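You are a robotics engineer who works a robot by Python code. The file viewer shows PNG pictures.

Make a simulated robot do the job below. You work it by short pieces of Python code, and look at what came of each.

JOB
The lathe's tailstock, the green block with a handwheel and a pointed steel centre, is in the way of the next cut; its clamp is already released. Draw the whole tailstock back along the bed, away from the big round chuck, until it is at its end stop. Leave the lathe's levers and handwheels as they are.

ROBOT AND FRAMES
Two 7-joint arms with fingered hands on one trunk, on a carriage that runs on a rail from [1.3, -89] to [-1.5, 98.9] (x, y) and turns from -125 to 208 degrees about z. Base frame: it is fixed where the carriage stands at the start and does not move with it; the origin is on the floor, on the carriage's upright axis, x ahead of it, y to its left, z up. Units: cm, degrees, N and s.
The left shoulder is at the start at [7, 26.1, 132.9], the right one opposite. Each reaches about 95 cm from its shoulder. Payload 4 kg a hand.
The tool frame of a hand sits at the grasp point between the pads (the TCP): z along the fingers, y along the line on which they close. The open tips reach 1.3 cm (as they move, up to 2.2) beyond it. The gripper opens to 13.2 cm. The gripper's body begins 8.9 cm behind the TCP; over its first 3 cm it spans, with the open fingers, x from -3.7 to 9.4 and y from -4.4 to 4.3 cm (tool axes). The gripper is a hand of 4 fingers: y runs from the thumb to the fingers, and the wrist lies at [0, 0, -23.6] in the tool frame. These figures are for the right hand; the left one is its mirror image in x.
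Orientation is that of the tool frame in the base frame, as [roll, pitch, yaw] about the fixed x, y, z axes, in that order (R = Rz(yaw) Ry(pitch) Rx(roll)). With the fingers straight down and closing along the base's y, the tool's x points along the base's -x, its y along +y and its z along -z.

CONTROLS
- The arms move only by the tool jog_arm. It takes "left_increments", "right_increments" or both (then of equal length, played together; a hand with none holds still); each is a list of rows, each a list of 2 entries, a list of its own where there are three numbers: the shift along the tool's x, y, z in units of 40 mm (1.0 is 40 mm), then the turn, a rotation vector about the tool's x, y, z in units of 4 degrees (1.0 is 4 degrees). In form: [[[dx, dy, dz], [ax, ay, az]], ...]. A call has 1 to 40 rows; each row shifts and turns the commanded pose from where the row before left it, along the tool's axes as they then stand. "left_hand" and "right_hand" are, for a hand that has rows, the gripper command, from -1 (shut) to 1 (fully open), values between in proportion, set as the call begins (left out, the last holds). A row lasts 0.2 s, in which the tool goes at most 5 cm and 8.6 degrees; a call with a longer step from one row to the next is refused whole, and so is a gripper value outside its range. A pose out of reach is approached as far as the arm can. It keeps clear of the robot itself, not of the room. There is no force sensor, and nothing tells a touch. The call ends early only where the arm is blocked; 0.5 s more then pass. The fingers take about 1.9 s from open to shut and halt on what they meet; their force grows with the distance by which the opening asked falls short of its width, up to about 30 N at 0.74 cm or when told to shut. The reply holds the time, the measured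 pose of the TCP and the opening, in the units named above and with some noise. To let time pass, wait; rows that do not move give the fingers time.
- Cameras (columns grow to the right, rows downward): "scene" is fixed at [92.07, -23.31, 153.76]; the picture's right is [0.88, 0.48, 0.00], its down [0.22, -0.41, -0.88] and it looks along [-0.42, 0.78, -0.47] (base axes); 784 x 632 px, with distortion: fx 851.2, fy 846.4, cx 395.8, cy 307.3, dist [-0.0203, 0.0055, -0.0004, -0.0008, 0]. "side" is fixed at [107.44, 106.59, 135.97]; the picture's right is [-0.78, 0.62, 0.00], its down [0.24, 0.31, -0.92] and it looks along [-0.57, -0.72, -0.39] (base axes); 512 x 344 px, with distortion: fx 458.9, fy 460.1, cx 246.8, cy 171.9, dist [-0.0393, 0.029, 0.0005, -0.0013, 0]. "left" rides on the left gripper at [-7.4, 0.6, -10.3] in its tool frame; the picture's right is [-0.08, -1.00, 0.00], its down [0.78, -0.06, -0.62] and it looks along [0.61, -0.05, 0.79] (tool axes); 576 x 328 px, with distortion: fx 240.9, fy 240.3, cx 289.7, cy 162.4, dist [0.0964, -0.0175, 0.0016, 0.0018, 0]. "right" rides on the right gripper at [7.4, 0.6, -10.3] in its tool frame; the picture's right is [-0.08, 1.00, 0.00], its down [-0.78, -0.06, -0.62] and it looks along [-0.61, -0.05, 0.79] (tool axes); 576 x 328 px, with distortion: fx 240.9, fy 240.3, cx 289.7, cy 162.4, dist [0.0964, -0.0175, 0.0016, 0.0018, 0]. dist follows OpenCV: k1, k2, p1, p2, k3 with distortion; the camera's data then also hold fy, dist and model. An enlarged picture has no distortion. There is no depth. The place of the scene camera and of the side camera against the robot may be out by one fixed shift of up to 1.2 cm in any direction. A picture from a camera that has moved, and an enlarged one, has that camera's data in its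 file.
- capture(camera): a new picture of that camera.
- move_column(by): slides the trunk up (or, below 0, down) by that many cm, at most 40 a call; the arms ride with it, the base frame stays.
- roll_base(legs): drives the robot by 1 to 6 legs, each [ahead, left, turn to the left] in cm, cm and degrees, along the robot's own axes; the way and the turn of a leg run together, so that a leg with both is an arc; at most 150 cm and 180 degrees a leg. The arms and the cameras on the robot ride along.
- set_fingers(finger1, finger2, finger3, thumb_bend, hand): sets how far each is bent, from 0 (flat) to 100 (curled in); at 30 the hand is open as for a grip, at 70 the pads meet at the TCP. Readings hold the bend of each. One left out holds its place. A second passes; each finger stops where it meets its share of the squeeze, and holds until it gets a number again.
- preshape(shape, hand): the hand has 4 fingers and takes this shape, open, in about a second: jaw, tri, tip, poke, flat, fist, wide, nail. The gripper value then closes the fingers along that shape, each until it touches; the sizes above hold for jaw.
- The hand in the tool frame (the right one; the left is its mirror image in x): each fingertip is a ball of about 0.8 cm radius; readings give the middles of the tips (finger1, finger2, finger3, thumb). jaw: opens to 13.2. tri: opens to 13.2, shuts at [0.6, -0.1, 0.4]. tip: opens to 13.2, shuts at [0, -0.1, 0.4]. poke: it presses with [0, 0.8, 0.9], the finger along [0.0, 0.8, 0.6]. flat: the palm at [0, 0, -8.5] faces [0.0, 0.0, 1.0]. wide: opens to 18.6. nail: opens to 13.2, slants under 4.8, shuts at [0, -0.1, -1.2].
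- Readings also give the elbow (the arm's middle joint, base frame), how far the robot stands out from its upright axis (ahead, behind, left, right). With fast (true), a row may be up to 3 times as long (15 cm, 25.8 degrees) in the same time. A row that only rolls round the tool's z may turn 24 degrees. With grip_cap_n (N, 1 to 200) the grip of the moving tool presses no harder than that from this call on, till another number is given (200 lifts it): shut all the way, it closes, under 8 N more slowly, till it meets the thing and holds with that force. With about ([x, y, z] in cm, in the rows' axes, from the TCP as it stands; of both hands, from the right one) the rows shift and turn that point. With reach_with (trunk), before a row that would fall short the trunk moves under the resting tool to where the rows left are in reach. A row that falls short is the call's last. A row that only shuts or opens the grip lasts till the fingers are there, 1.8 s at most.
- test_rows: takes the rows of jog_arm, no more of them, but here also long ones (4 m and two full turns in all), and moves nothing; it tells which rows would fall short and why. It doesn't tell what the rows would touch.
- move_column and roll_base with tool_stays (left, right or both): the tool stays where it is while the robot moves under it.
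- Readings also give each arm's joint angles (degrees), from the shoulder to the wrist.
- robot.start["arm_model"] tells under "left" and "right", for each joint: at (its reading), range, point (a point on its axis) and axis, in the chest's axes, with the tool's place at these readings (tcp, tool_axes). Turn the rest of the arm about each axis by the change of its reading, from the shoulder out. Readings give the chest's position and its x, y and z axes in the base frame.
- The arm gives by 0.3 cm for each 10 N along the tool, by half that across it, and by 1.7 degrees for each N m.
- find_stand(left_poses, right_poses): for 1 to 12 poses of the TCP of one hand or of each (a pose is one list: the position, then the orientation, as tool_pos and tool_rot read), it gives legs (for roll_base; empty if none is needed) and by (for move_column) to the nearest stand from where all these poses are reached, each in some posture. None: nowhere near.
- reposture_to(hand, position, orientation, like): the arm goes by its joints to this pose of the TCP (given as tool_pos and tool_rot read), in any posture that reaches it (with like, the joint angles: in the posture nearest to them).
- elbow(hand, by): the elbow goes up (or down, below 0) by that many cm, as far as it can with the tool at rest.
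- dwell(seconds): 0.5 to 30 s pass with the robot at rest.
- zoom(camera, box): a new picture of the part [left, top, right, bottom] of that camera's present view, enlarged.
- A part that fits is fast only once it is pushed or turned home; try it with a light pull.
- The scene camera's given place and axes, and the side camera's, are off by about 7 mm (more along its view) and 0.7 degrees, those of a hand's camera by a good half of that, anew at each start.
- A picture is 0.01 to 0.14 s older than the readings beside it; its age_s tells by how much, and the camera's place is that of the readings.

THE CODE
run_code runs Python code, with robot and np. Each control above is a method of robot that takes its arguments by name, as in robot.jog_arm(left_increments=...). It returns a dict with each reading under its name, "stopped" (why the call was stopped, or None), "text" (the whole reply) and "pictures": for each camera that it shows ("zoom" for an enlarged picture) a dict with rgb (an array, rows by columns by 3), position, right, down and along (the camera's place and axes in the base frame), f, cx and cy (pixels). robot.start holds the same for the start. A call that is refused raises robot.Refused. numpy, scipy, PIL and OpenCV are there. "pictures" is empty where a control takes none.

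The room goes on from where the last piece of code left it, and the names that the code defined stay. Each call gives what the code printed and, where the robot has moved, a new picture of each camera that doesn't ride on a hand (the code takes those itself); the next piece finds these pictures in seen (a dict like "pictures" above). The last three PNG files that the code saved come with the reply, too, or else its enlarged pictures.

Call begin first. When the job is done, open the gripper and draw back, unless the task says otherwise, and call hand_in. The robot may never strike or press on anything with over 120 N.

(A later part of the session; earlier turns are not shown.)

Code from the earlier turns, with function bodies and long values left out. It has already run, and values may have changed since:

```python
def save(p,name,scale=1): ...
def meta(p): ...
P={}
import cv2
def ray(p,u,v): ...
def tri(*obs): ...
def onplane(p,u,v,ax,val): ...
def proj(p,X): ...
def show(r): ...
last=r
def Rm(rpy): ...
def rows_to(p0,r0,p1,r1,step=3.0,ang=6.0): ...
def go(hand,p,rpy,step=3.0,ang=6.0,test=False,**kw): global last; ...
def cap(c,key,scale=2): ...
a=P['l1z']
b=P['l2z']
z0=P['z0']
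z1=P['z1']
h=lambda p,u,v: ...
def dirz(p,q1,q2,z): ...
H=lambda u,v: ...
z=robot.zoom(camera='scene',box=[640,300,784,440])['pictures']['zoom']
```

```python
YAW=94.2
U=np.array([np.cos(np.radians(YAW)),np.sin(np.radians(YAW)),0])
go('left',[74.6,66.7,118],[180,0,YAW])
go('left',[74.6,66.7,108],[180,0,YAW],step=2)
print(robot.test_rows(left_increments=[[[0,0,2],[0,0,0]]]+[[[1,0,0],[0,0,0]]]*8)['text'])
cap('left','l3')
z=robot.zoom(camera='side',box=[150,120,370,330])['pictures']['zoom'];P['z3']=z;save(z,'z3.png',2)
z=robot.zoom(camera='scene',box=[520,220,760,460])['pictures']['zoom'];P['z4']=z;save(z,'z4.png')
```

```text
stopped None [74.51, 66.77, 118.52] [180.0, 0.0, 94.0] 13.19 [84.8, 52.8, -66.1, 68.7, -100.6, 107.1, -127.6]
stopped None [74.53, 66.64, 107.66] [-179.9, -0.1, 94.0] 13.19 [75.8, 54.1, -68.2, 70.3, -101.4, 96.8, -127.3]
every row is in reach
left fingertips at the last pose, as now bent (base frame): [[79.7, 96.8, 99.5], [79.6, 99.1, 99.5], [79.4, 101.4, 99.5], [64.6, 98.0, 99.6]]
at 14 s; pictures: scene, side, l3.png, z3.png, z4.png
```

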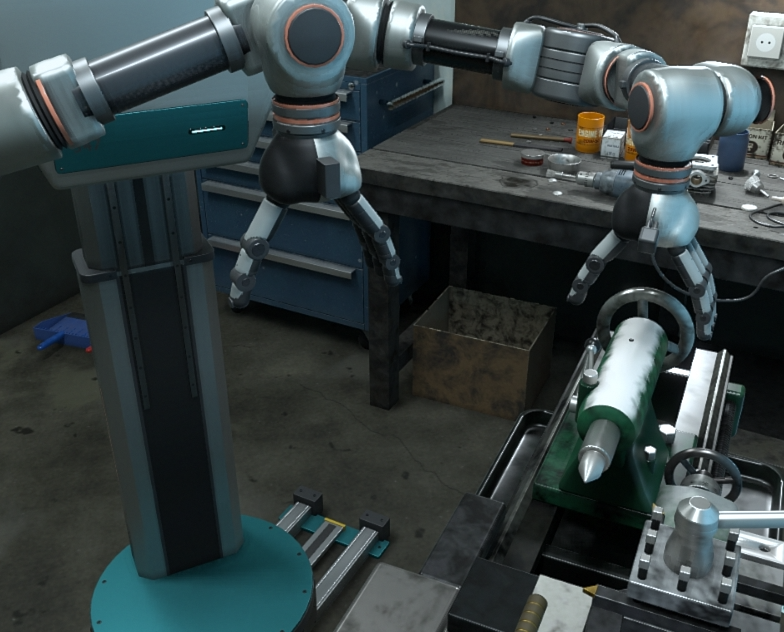

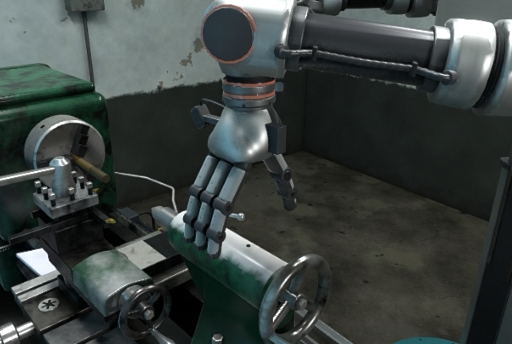

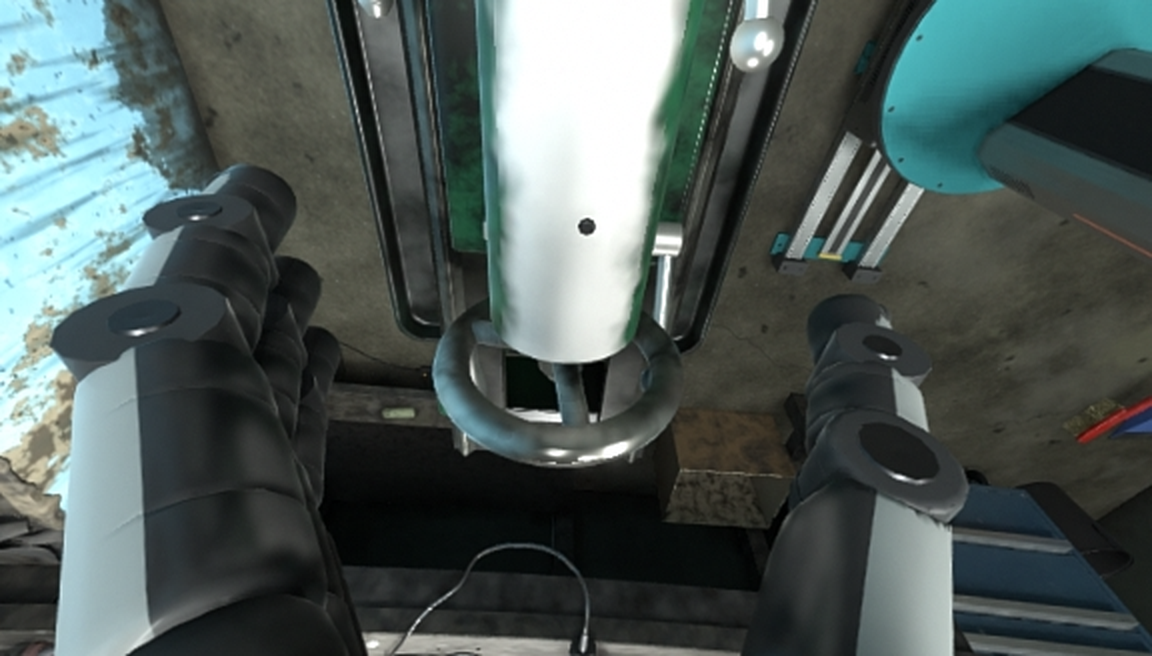

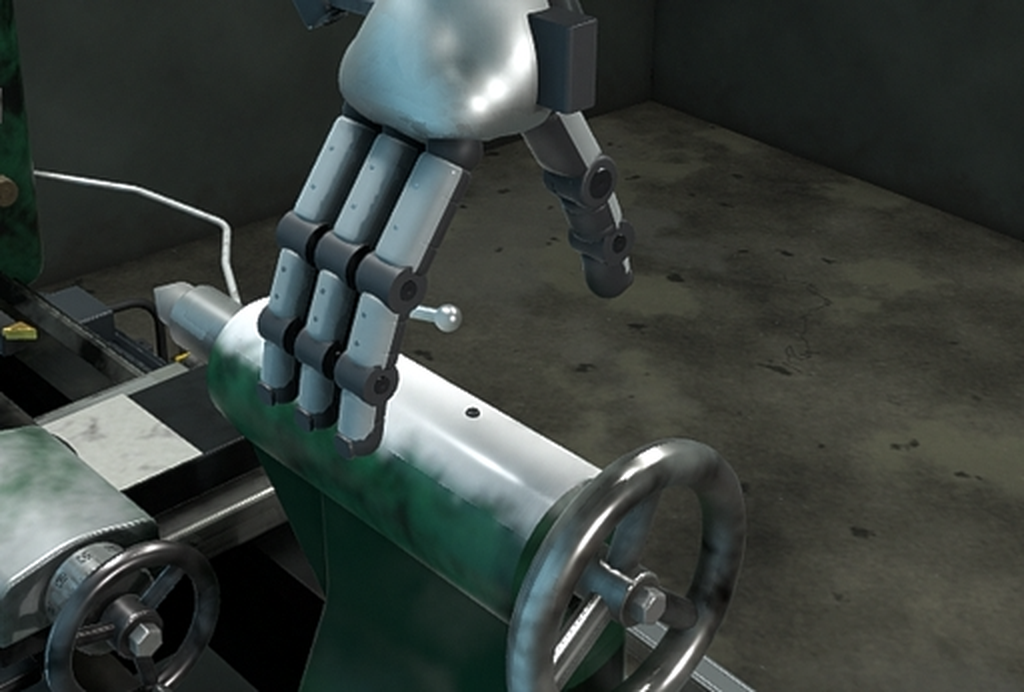

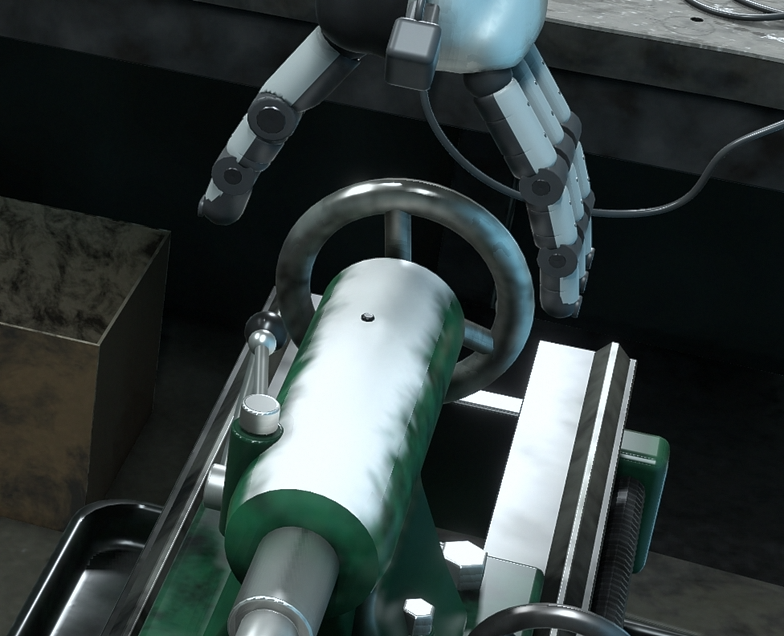

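```python
R=Rm(last['left_tool_rot']);T=np.array(last['left_tool_pos'])
tips=T+R.apply(last['left_fingertips']);print(tips.round(2))
print('thumb seen',tri((P['z4'],221,205),(P['z3'],304,137)))
print(proj(P['z4'],tips).round(0),(proj(P['z3'],tips)*2).round(0))
print('in hand cam',(proj(P['l3'],tips)*2).round(0))
l3=P['l3']
print('oil',tri(h(a,591,80),h(b,555,362),h(l3,587,226)),'ball',tri(h(b,645,283),h(l3,756,44)))
for q in [(478,20),(703,20),(492,300),(645,300)]: print(onplane(*h(l3,*q),2,100))
```

```text
[[ 82.06  64.9  107.12]
 [ 81.92  67.15 107.19]
 [ 81.79  69.41 107.15]
 [ 66.94  66.03 107.27]]
thumb seen (array([ 68.05,  66.19, 107.32]), [0.09, 0.09])
[[530. 292.]
 [538. 267.]
 [545. 245.]
 [195. 200.]] [[307. 375.]
 [343. 397.]
 [383. 424.]
 [623. 268.]]
in hand cam [[271. 194.]
 [298. 278.]
 [320. 344.]
 [867. 313.]]
oil (array([ 74.38,  66.43, 103.53]), [0.18, 0.13, 0.09]) ball (array([ 71.44,  60.63, 104.98]), [0.01, 0.01])
[ 78.55  61.75 100.  ]
[ 71.67  60.76 100.  ]
[ 77.83  72.36 100.  ]
[ 70.95  71.35 100.  ]
at 14 s; pictures: none, as the robot has not moved
```

```python
go('left',[74.25,66.3,100.0],[180,0,YAW],step=1.5)
cap('left','l4')
z=robot.zoom(camera='side',box=[150,130,370,340])['pictures']['zoom'];P['z5']=z;save(z,'z5.png',2)
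z=robot.zoom(camera='scene',box=[520,220,760,460])['pictures']['zoom'];P['z6']=z;save(z,'z6.png')
```

```text
stopped None [74.26, 66.31, 100.09] [179.5, 0.0, 94.5] 13.19 [69.1, 53.2, -69.6, 69.5, -103.2, 88.6, -126.6]
at 16 s; pictures: scene, side, l4.png, z5.png, z6.png
```

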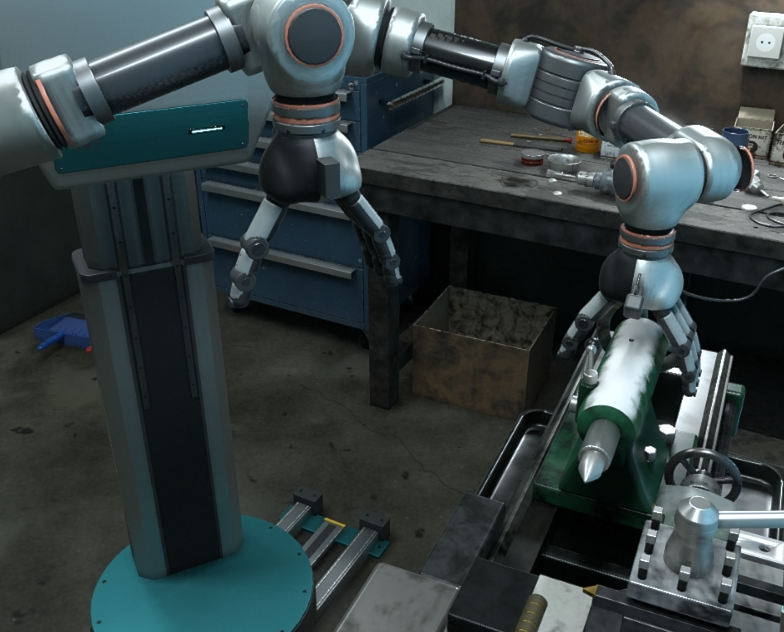

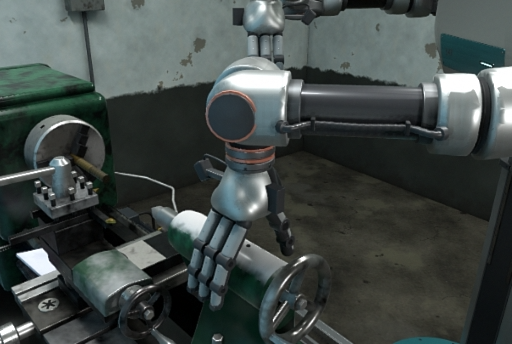

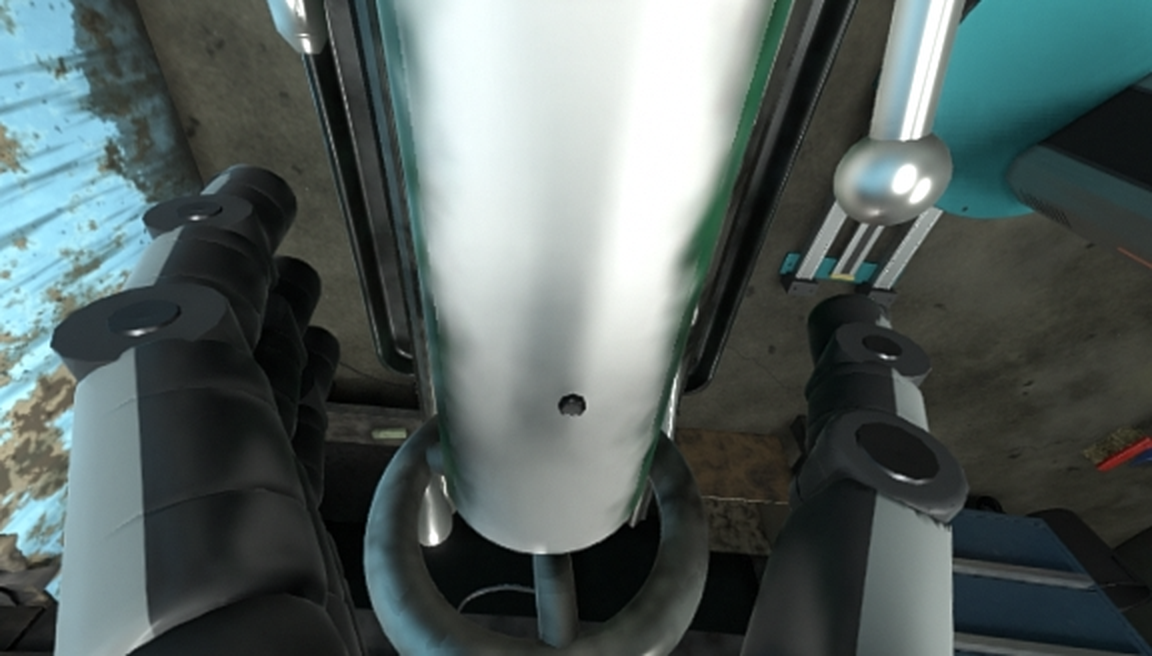

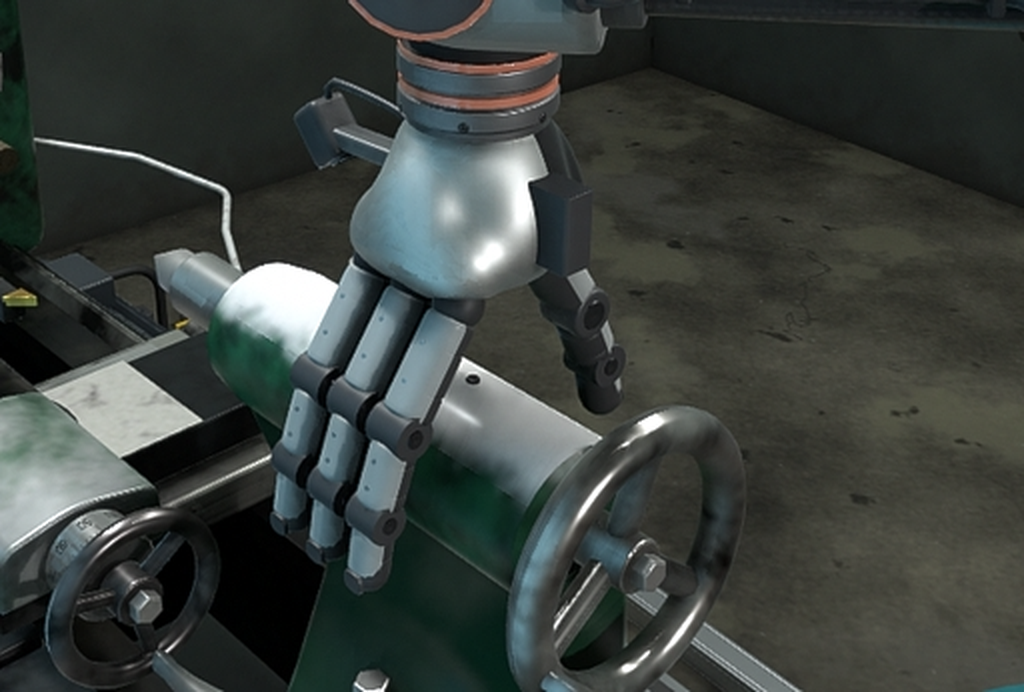

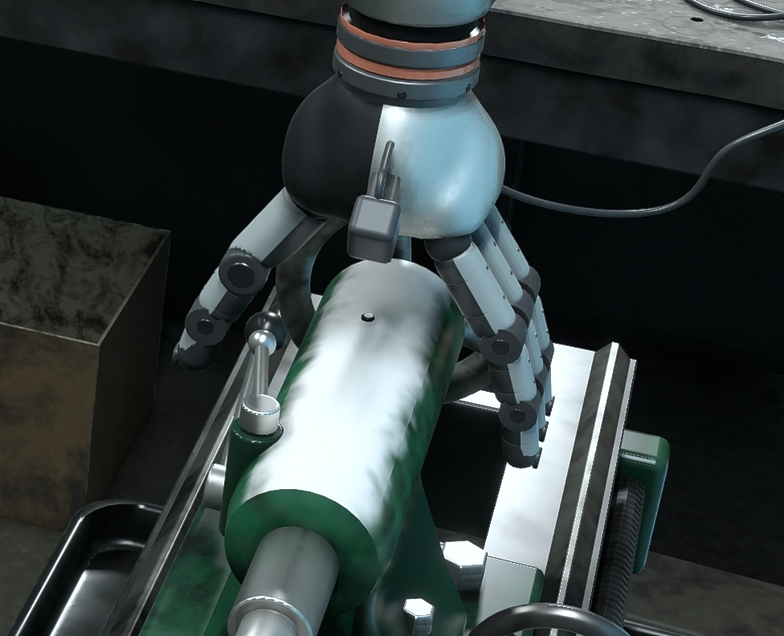

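```python
Z=[[0,0,0],[0,0,0]]
last=robot.jog_arm(left_increments=[Z]*8,left_hand=-1); show(last); print(last['left_fingertips'])
cap('left','l5')
z=robot.zoom(camera='scene',box=[520,220,760,460])['pictures']['zoom'];P['z7']=z;save(z,'z7.png')
```

```text
stopped None
clock 21.4
left_tool_pos [74.27, 66.31, 99.91]
left_tool_rot [179.5, -0.1, 94.4]
left_opening 5.96
left_bend [50.0, 50.0, 50.0, 54.0]
left_joint angles [69.1, 53.2, -69.6, 69.5, -103.2, 88.6, -126.7]
left_elbow [55.09, 93.32, 125.27]
right_tool_pos [48.66, 38.36, 117.41]
robot x, y, heading [-1.04, 66.22, -34.9]
chest position [-0.89, 66.32, 132.93]
[[-2.33, 4.14, 0.48], [0.06, 4.07, 0.5], [2.29, 4.11, 0.48], [-0.03, -3.65, 0.34]]
at 21 s; pictures: scene, side, l5.png, z7.png
```

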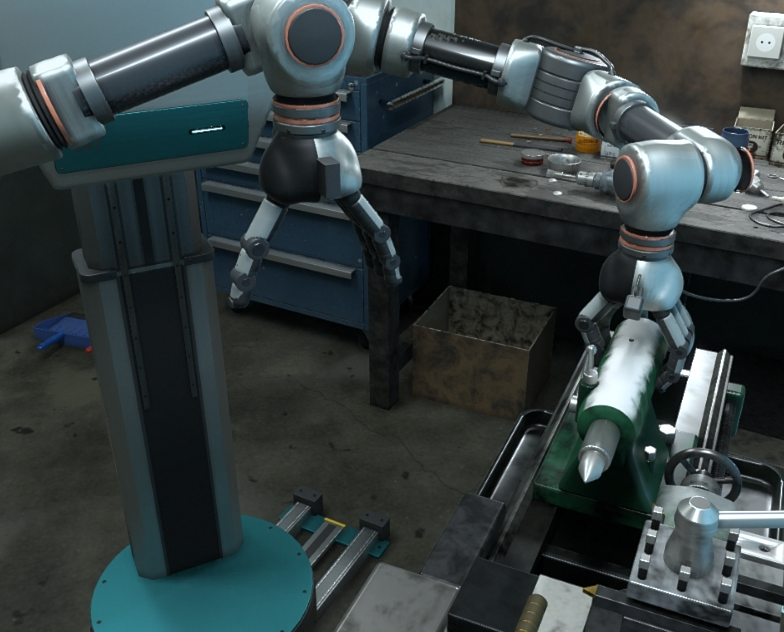

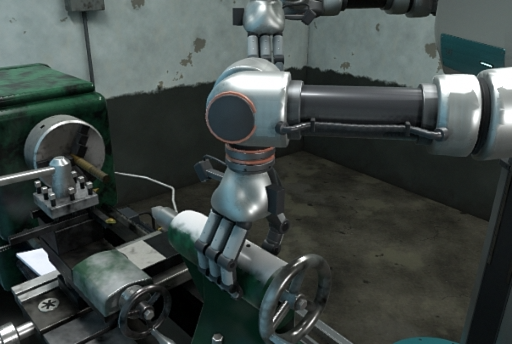

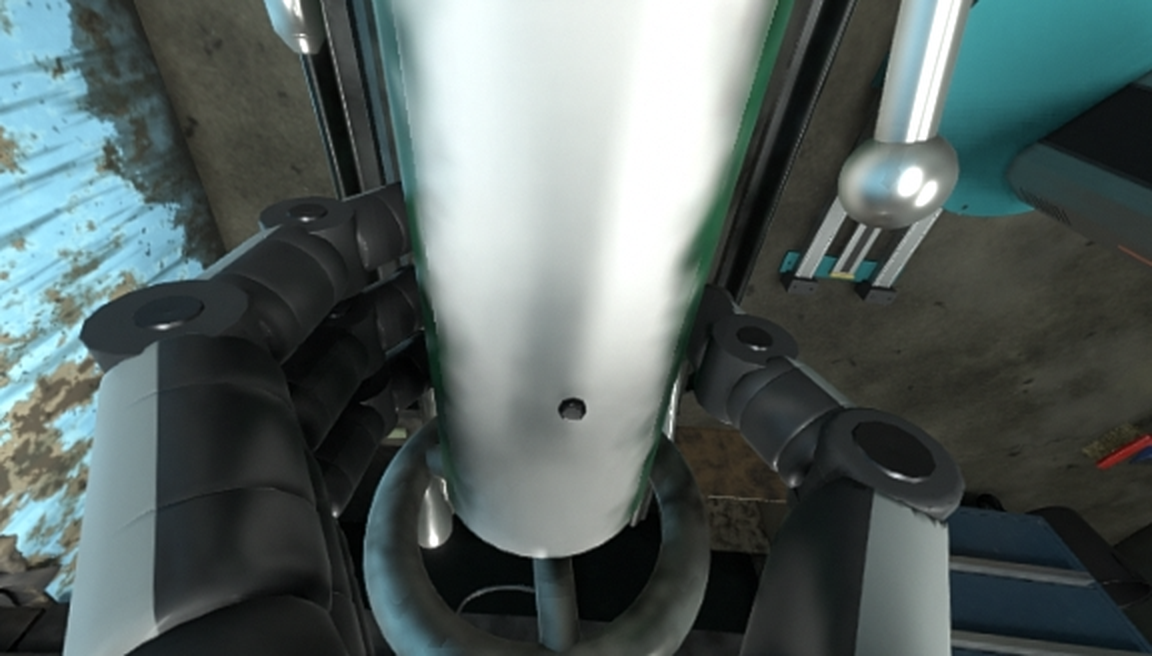

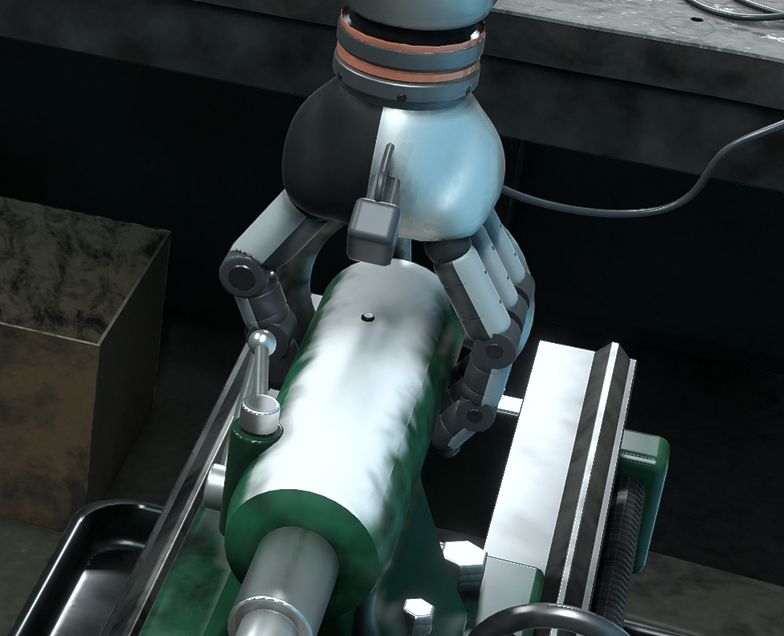

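```python
T0=np.array(last['left_tool_pos']); R0=Rm(last['left_tool_rot']); Ut=R0.inv().apply(U); cmd=0.0
def hole(p,guess=(286,204),w=30):
    g=p['rgb'].astype(float).mean(2); x0,y0=int(guess[0]-w),int(guess[1]-w)
    c=g[y0:y0+2*w,x0:x0+2*w].astype(np.float32)
    d=cv2.GaussianBlur(c,(0,0),8)-cv2.GaussianBlur(c,(0,0),2.5)
    j,i=np.unravel_index(d.argmax(),d.shape); return (int(x0+i),int(y0+j))
print(hole(P['l5']))
def slide(d,step=0.5,key='ls'):
    global last,cmd
    n=int(np.ceil(abs(d)/step-1e-6))
    last=robot.jog_arm(left_increments=[[(Ut*d/n/4).tolist(),[0,0,0]]]*n); cmd+=d
    D=np.array(last['left_tool_pos'])-T0; s=D@U
    p=cap('left',key)
    print('cmd',round(cmd,2),'got',s.round(2),'lag',(cmd-s).round(2),'off',(D-s*U).round(2),'rot',last['left_tool_rot'],'open',last['left_opening'],'hole',hole(p),'stopped',last['stopped'])
    return cmd-s,hole(p)
slide(2.0,0.4)
z=robot.zoom(camera='scene',box=[520,220,760,460])['pictures']['zoom'];P['z8']=z;save(z,'z8.png')
```

```text
(287, 202)
cmd 2.0 got 1.19 lag 0.81 off [-0.09 -0.01  0.12] rot [179.5, 0.3, 94.0] open 5.96 hole (288, 199) stopped None
at 23 s; pictures: scene, side, ls.png, z8.png
```

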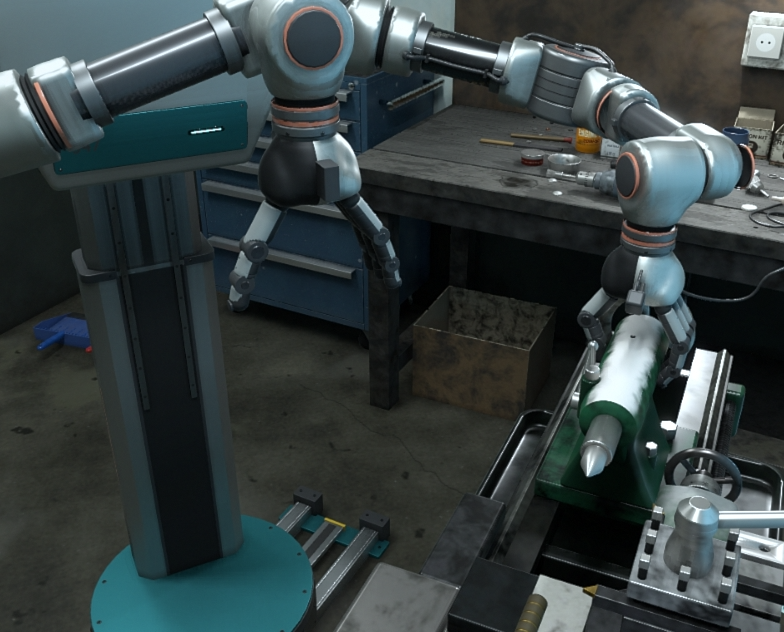

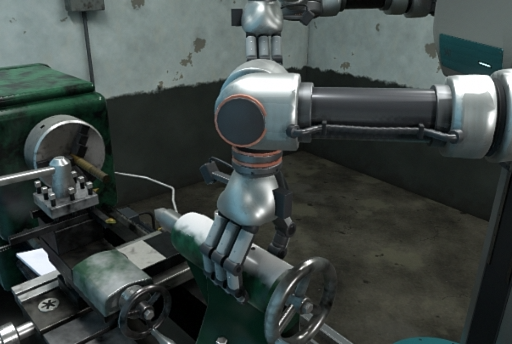

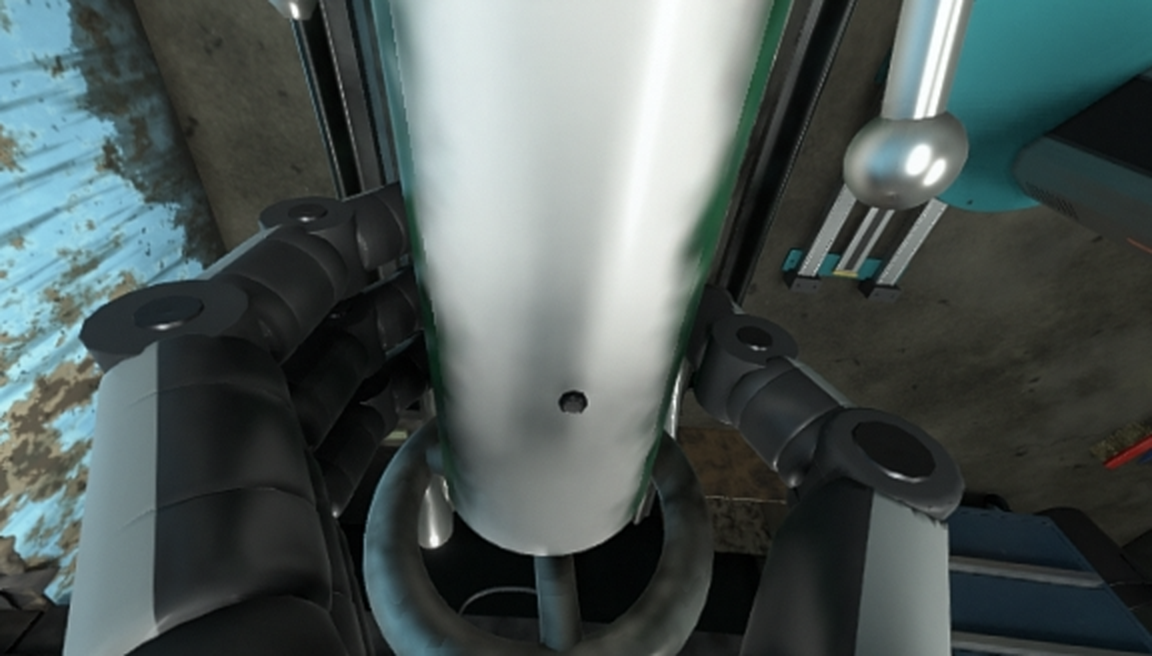

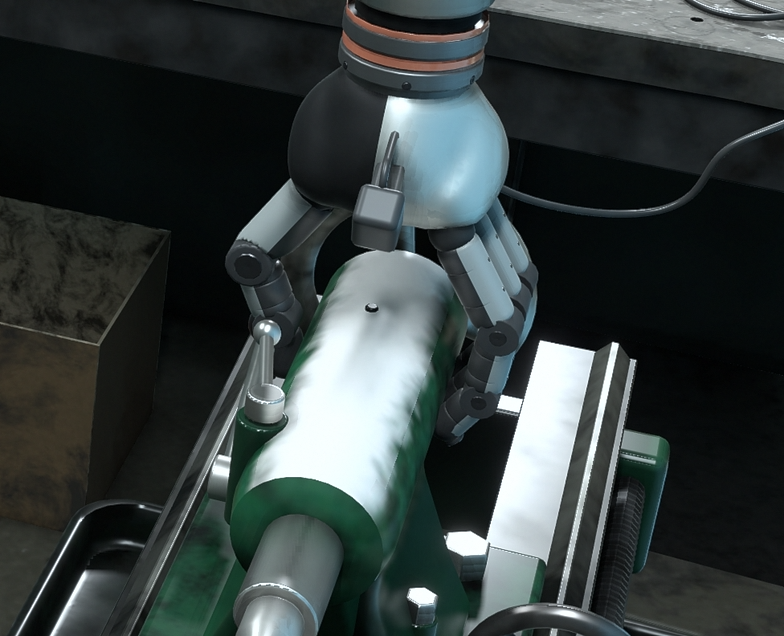

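```python
for i in range(10):
    lag,hp=slide(1.0,0.34)
    if lag>1.3 or hp[1]<193 or last['stopped']: break
z=robot.zoom(camera='scene',box=[540,200,780,440])['pictures']['zoom'];P['z9']=z;save(z,'z9.png')
```

```text
cmd 3.0 got 1.98 lag 1.02 off [-0.11 -0.01 -0.13] rot [179.6, 0.3, 94.0] open 5.9 hole (289, 188) stopped None
at 24 s; pictures: scene, side, ls.png, z9.png
```

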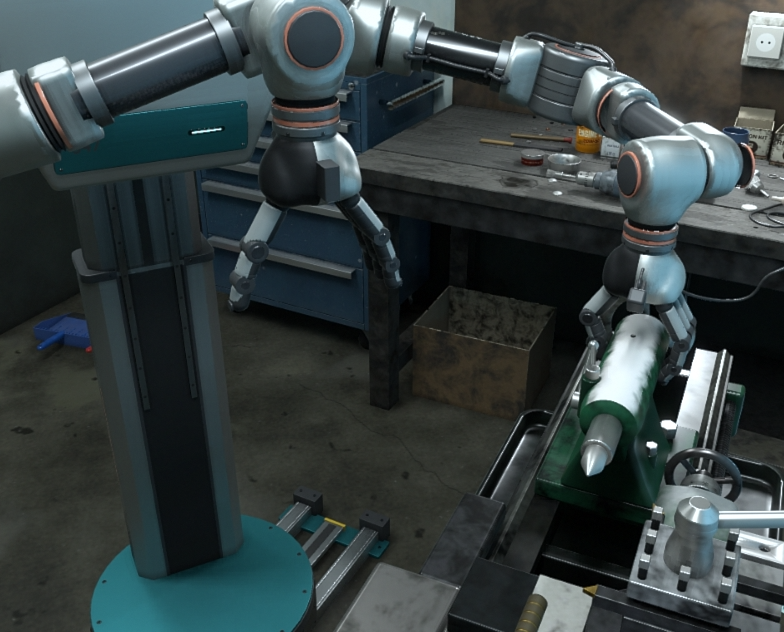

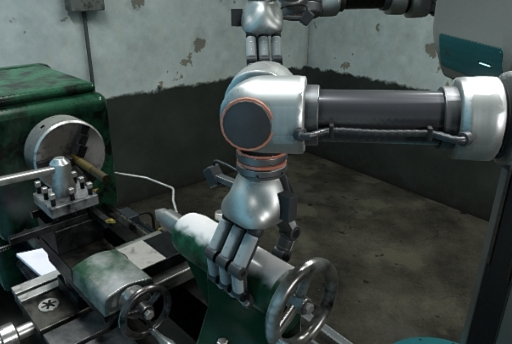

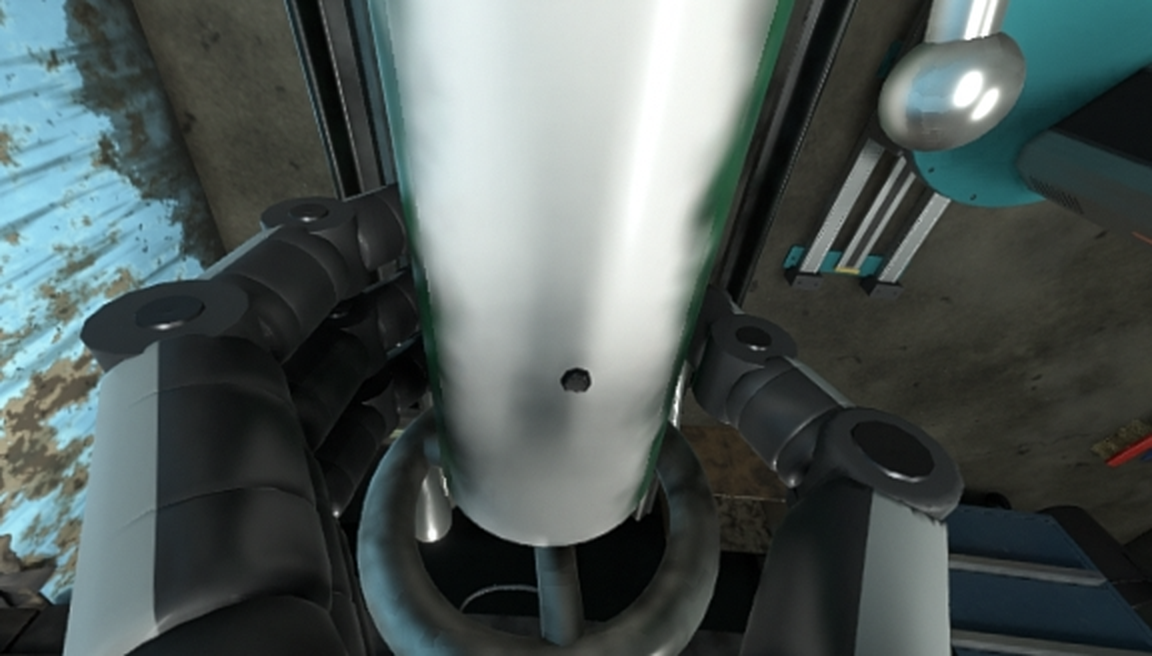

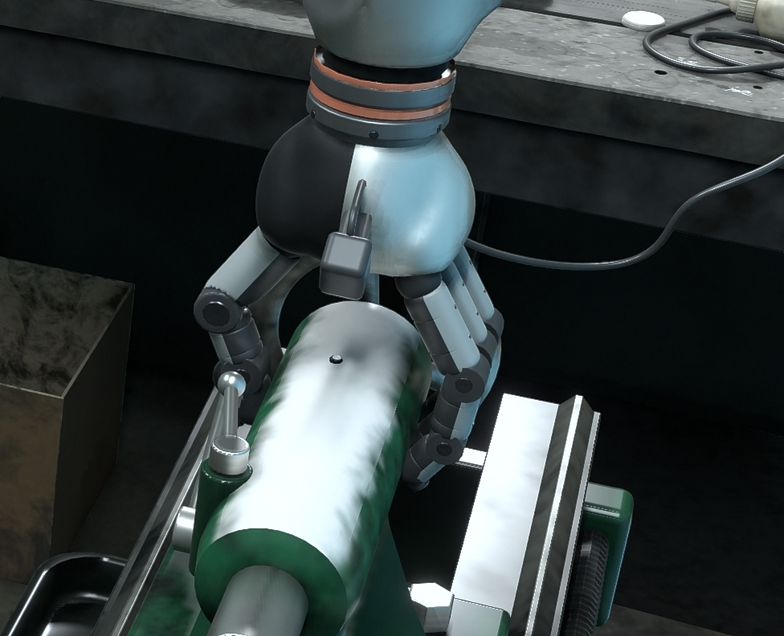

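```python
show(last); print(last['chest axes'])
slide(-0.9,0.3)
show(last)
last=robot.jog_arm(left_increments=[Z]*6,left_hand=0.8); print(last['left_opening'],last['left_tool_pos'])
T=np.array(last['left_tool_pos'])
go('left',[T[0],T[1],112],[180,0,YAW],step=2)
go('left',[75.9,47,112],[180,0,YAW],step=2.5)
cap('left','l6')
z=robot.zoom(camera='scene',box=[540,360,690,510])['pictures']['zoom'];P['z10']=z;save(z,'z10.png')
z=robot.zoom(camera='side',box=[130,185,260,300])['pictures']['zoom'];P['z11']=z;save(z,'z11.png',2)
```

```text
stopped None
clock 23.6
left_tool_pos [74.01, 68.28, 99.78]
left_tool_rot [179.6, 0.3, 94.0]
left_opening 5.9
left_bend [50.0, 50.0, 50.0, 54.0]
left_joint angles [67.8, 56.6, -69.2, 72.1, -102.1, 87.6, -127.8]
left_elbow [54.47, 95.65, 125.52]
right_tool_pos [48.76, 38.3, 117.21]
robot x, y, heading [-1.04, 66.23, -34.9]
chest position [-0.78, 66.04, 132.98]
[[0.8211, -0.5707, -0.0027], [0.5707, 0.8211, 0.0012], [0.0015, -0.0025, 1.0]]
cmd 2.1 got 1.93 lag 0.17 off [-0.11 -0.01 -0.13] rot [179.6, 0.1, 94.2] open 5.91 hole (290, 190) stopped None
stopped None
clock 24.4
left_tool_pos [74.02, 68.23, 99.78]
left_tool_rot [179.6, 0.1, 94.2]
left_opening 5.91
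left_bend [50.0, 50.0, 50.0, 54.0]
left_joint angles [68.1, 55.9, -69.3, 71.5, -102.5, 88.0, -127.5]
left_elbow [54.47, 95.21, 125.04]
right_tool_pos [48.7, 38.23, 117.19]
robot x, y, heading [-1.04, 66.24, -34.9]
chest position [-0.94, 66.17, 132.97]
11.88 [74.07, 68.42, 100.23]
stopped None [74.21, 68.45, 112.25] [-179.9, -0.1, 94.3] 11.88 [79.0, 56.3, -66.6, 72.0, -100.3, 101.8, -127.5]
stopped None [75.66, 47.01, 111.95] [-179.8, -0.1, 94.3] 11.88 [86.6, 22.3, -70.1, 35.0, -107.2, 98.3, -130.0]
at 32 s; pictures: scene, side, l6.png, z10.png, z11.png
```

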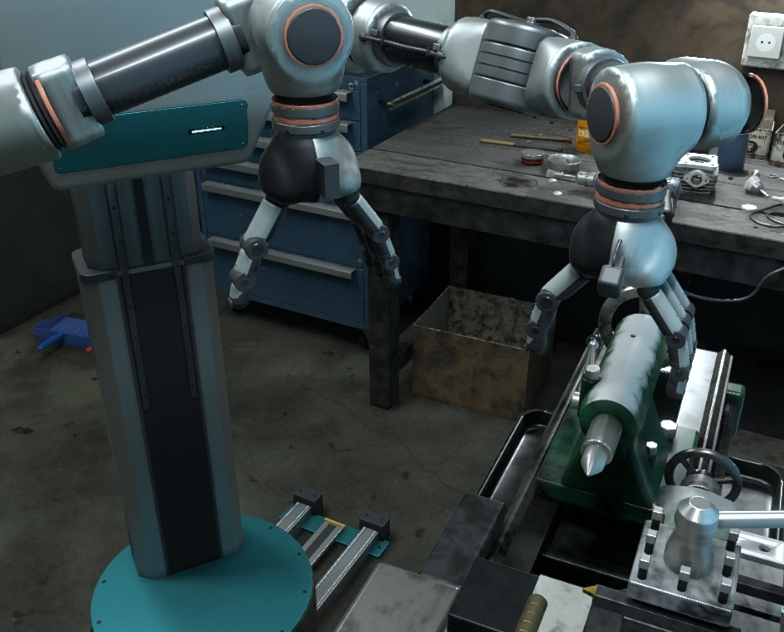

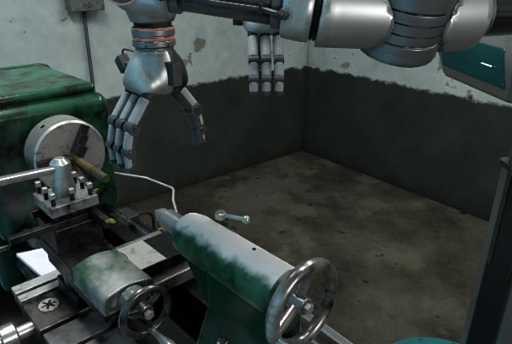

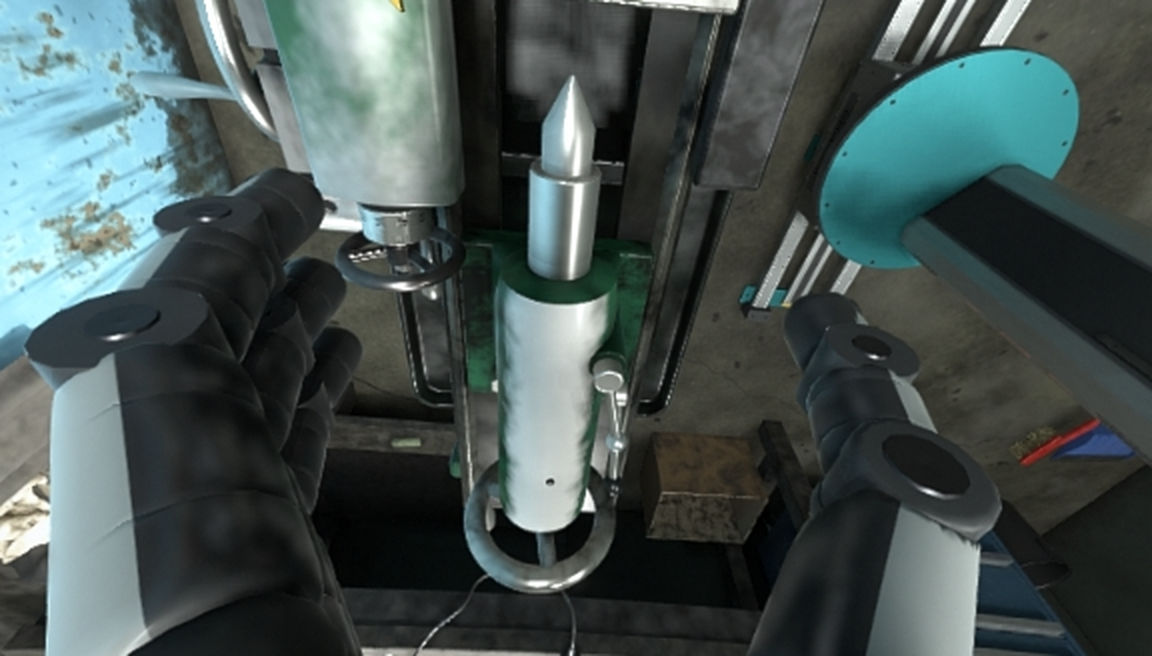

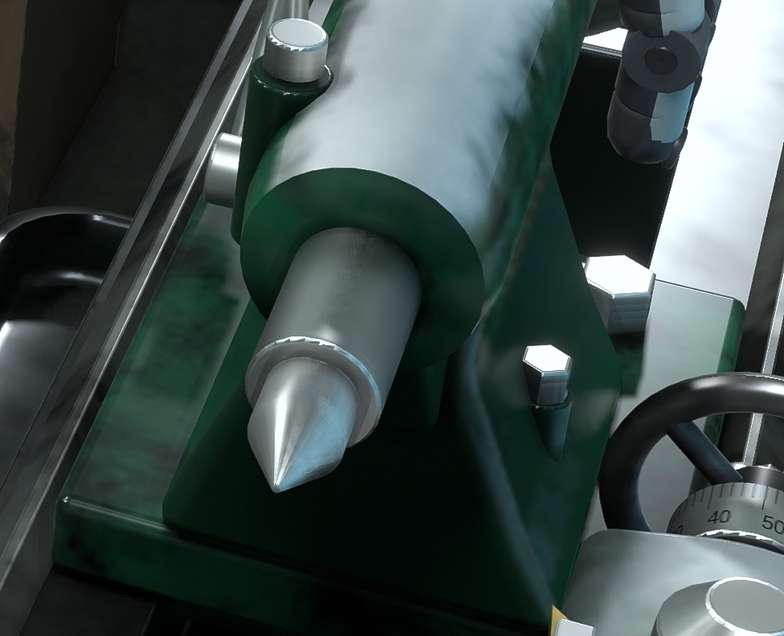

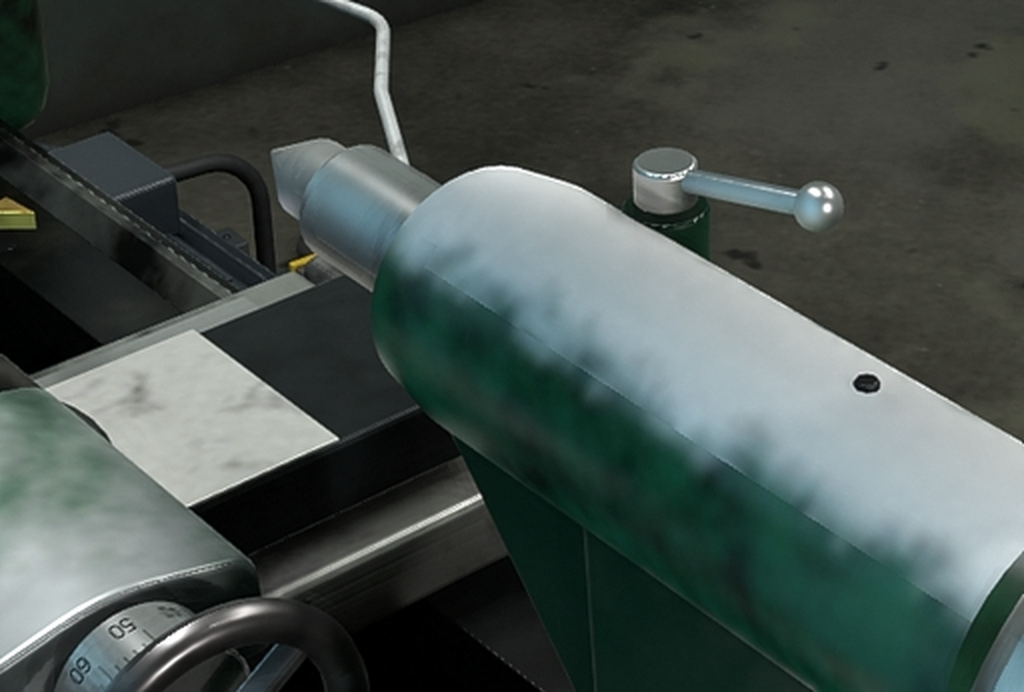

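```python
l6=P['l6'];z10=P['z10'];z11=P['z11']
print('oil now',tri((P['z9'],336,358),(z11,433,191.5)))
tip=tri(h(l6,573,74),(z10,277,490));print('tip',tip)
print('tip hand',onplane(*h(l6,573,74),2,100))
print('rim top',onplane(*h(l6,557,303),2,103.35),'quill base top',onplane(*h(l6,559,279),2,101.8))
print('rim sides',onplane(*h(l6,498,277),2,100),onplane(*h(l6,617,282),2,100))
print('quill sides',onplane(*h(l6,528,255),2,100),onplane(*h(l6,591,258),2,100),onplane(*h(l6,529,175),2,100),onplane(*h(l6,600,178),2,100))
print('small wheel top',tri(h(l6,397,284),h(b,366,112)), tri(h(b,366,112),(z0,578,406)))
print('small wheel inner edge',onplane(*h(l6,466,258),2,92),onplane(*h(b,450,100),2,92))
print('tool tip',tri((P['scene0'],584,591),(P['side0'],115,222)))
print('post corner',onplane(P['z0'],478,527,2,104))
```

```text
oil now (array([ 75.18,  67.25, 103.45]), [0.05, 0.05])
tip (array([76.84, 44.18, 99.4 ]), [0.39, 0.39])
tip hand [ 76.48  43.97 100.  ]
rim top [ 75.91  53.04 103.35] quill base top [ 75.9   52.68 101.8 ]
rim sides [ 79.07  54.21 100.  ] [ 72.66  53.56 100.  ]
quill sides [ 77.59  52.61 100.  ] [ 74.31  52.29 100.  ] [ 77.9   48.37 100.  ] [ 74.62  48.01 100.  ]
small wheel top (array([85.66, 58.35, 96.04]), [0.06, 0.06]) (array([86.04, 58.58, 95.79]), [0.39, 0.39])
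small wheel inner edge [82.15 58.25 92.  ] [82.05 58.11 92.  ]
tool tip (array([80.64, 33.94, 94.76]), [0.07, 0.07])
post corner [ 85.12  37.02 104.  ]
at 32 s; pictures: none, as the robot has not moved
```

```python
last=robot.set_fingers(finger1=52,finger2=54,finger3=41,thumb_bend=55,hand='left'); print(last['left_fingertips'],last['left_bend'])
go('left',[75.6,49.8,107],[180,0,YAW],step=2)
go('left',[75.6,49.8,99.8],[180,0,YAW],step=1.2)
cap('left','l7')
z=robot.zoom(camera='scene',box=[520,330,700,510])['pictures']['zoom'];P['z12']=z;save(z,'z12.png')
z=robot.zoom(camera='side',box=[110,150,260,300])['pictures']['zoom'];P['z13']=z;save(z,'z13.png',2)
```

```text
[[-2.31, 3.82, 0.5], [0.1, 3.53, 0.5], [2.29, 5.59, 0.54], [-0.04, -3.62, 0.34]] [52.0, 54.0, 41.0, 55.0]
stopped None [75.67, 49.93, 106.65] [180.0, 0.1, 94.3] 6.05 [81.0, 28.3, -70.4, 43.6, -106.5, 94.5, -127.7]
stopped None [75.74, 49.47, 100.03] [-180.0, 0.0, 93.7] 6.05 [76.1, 26.4, -71.3, 39.8, -107.3, 88.1, -129.8]
at 36 s; pictures: scene, side, l7.png, z12.png, z13.png
```

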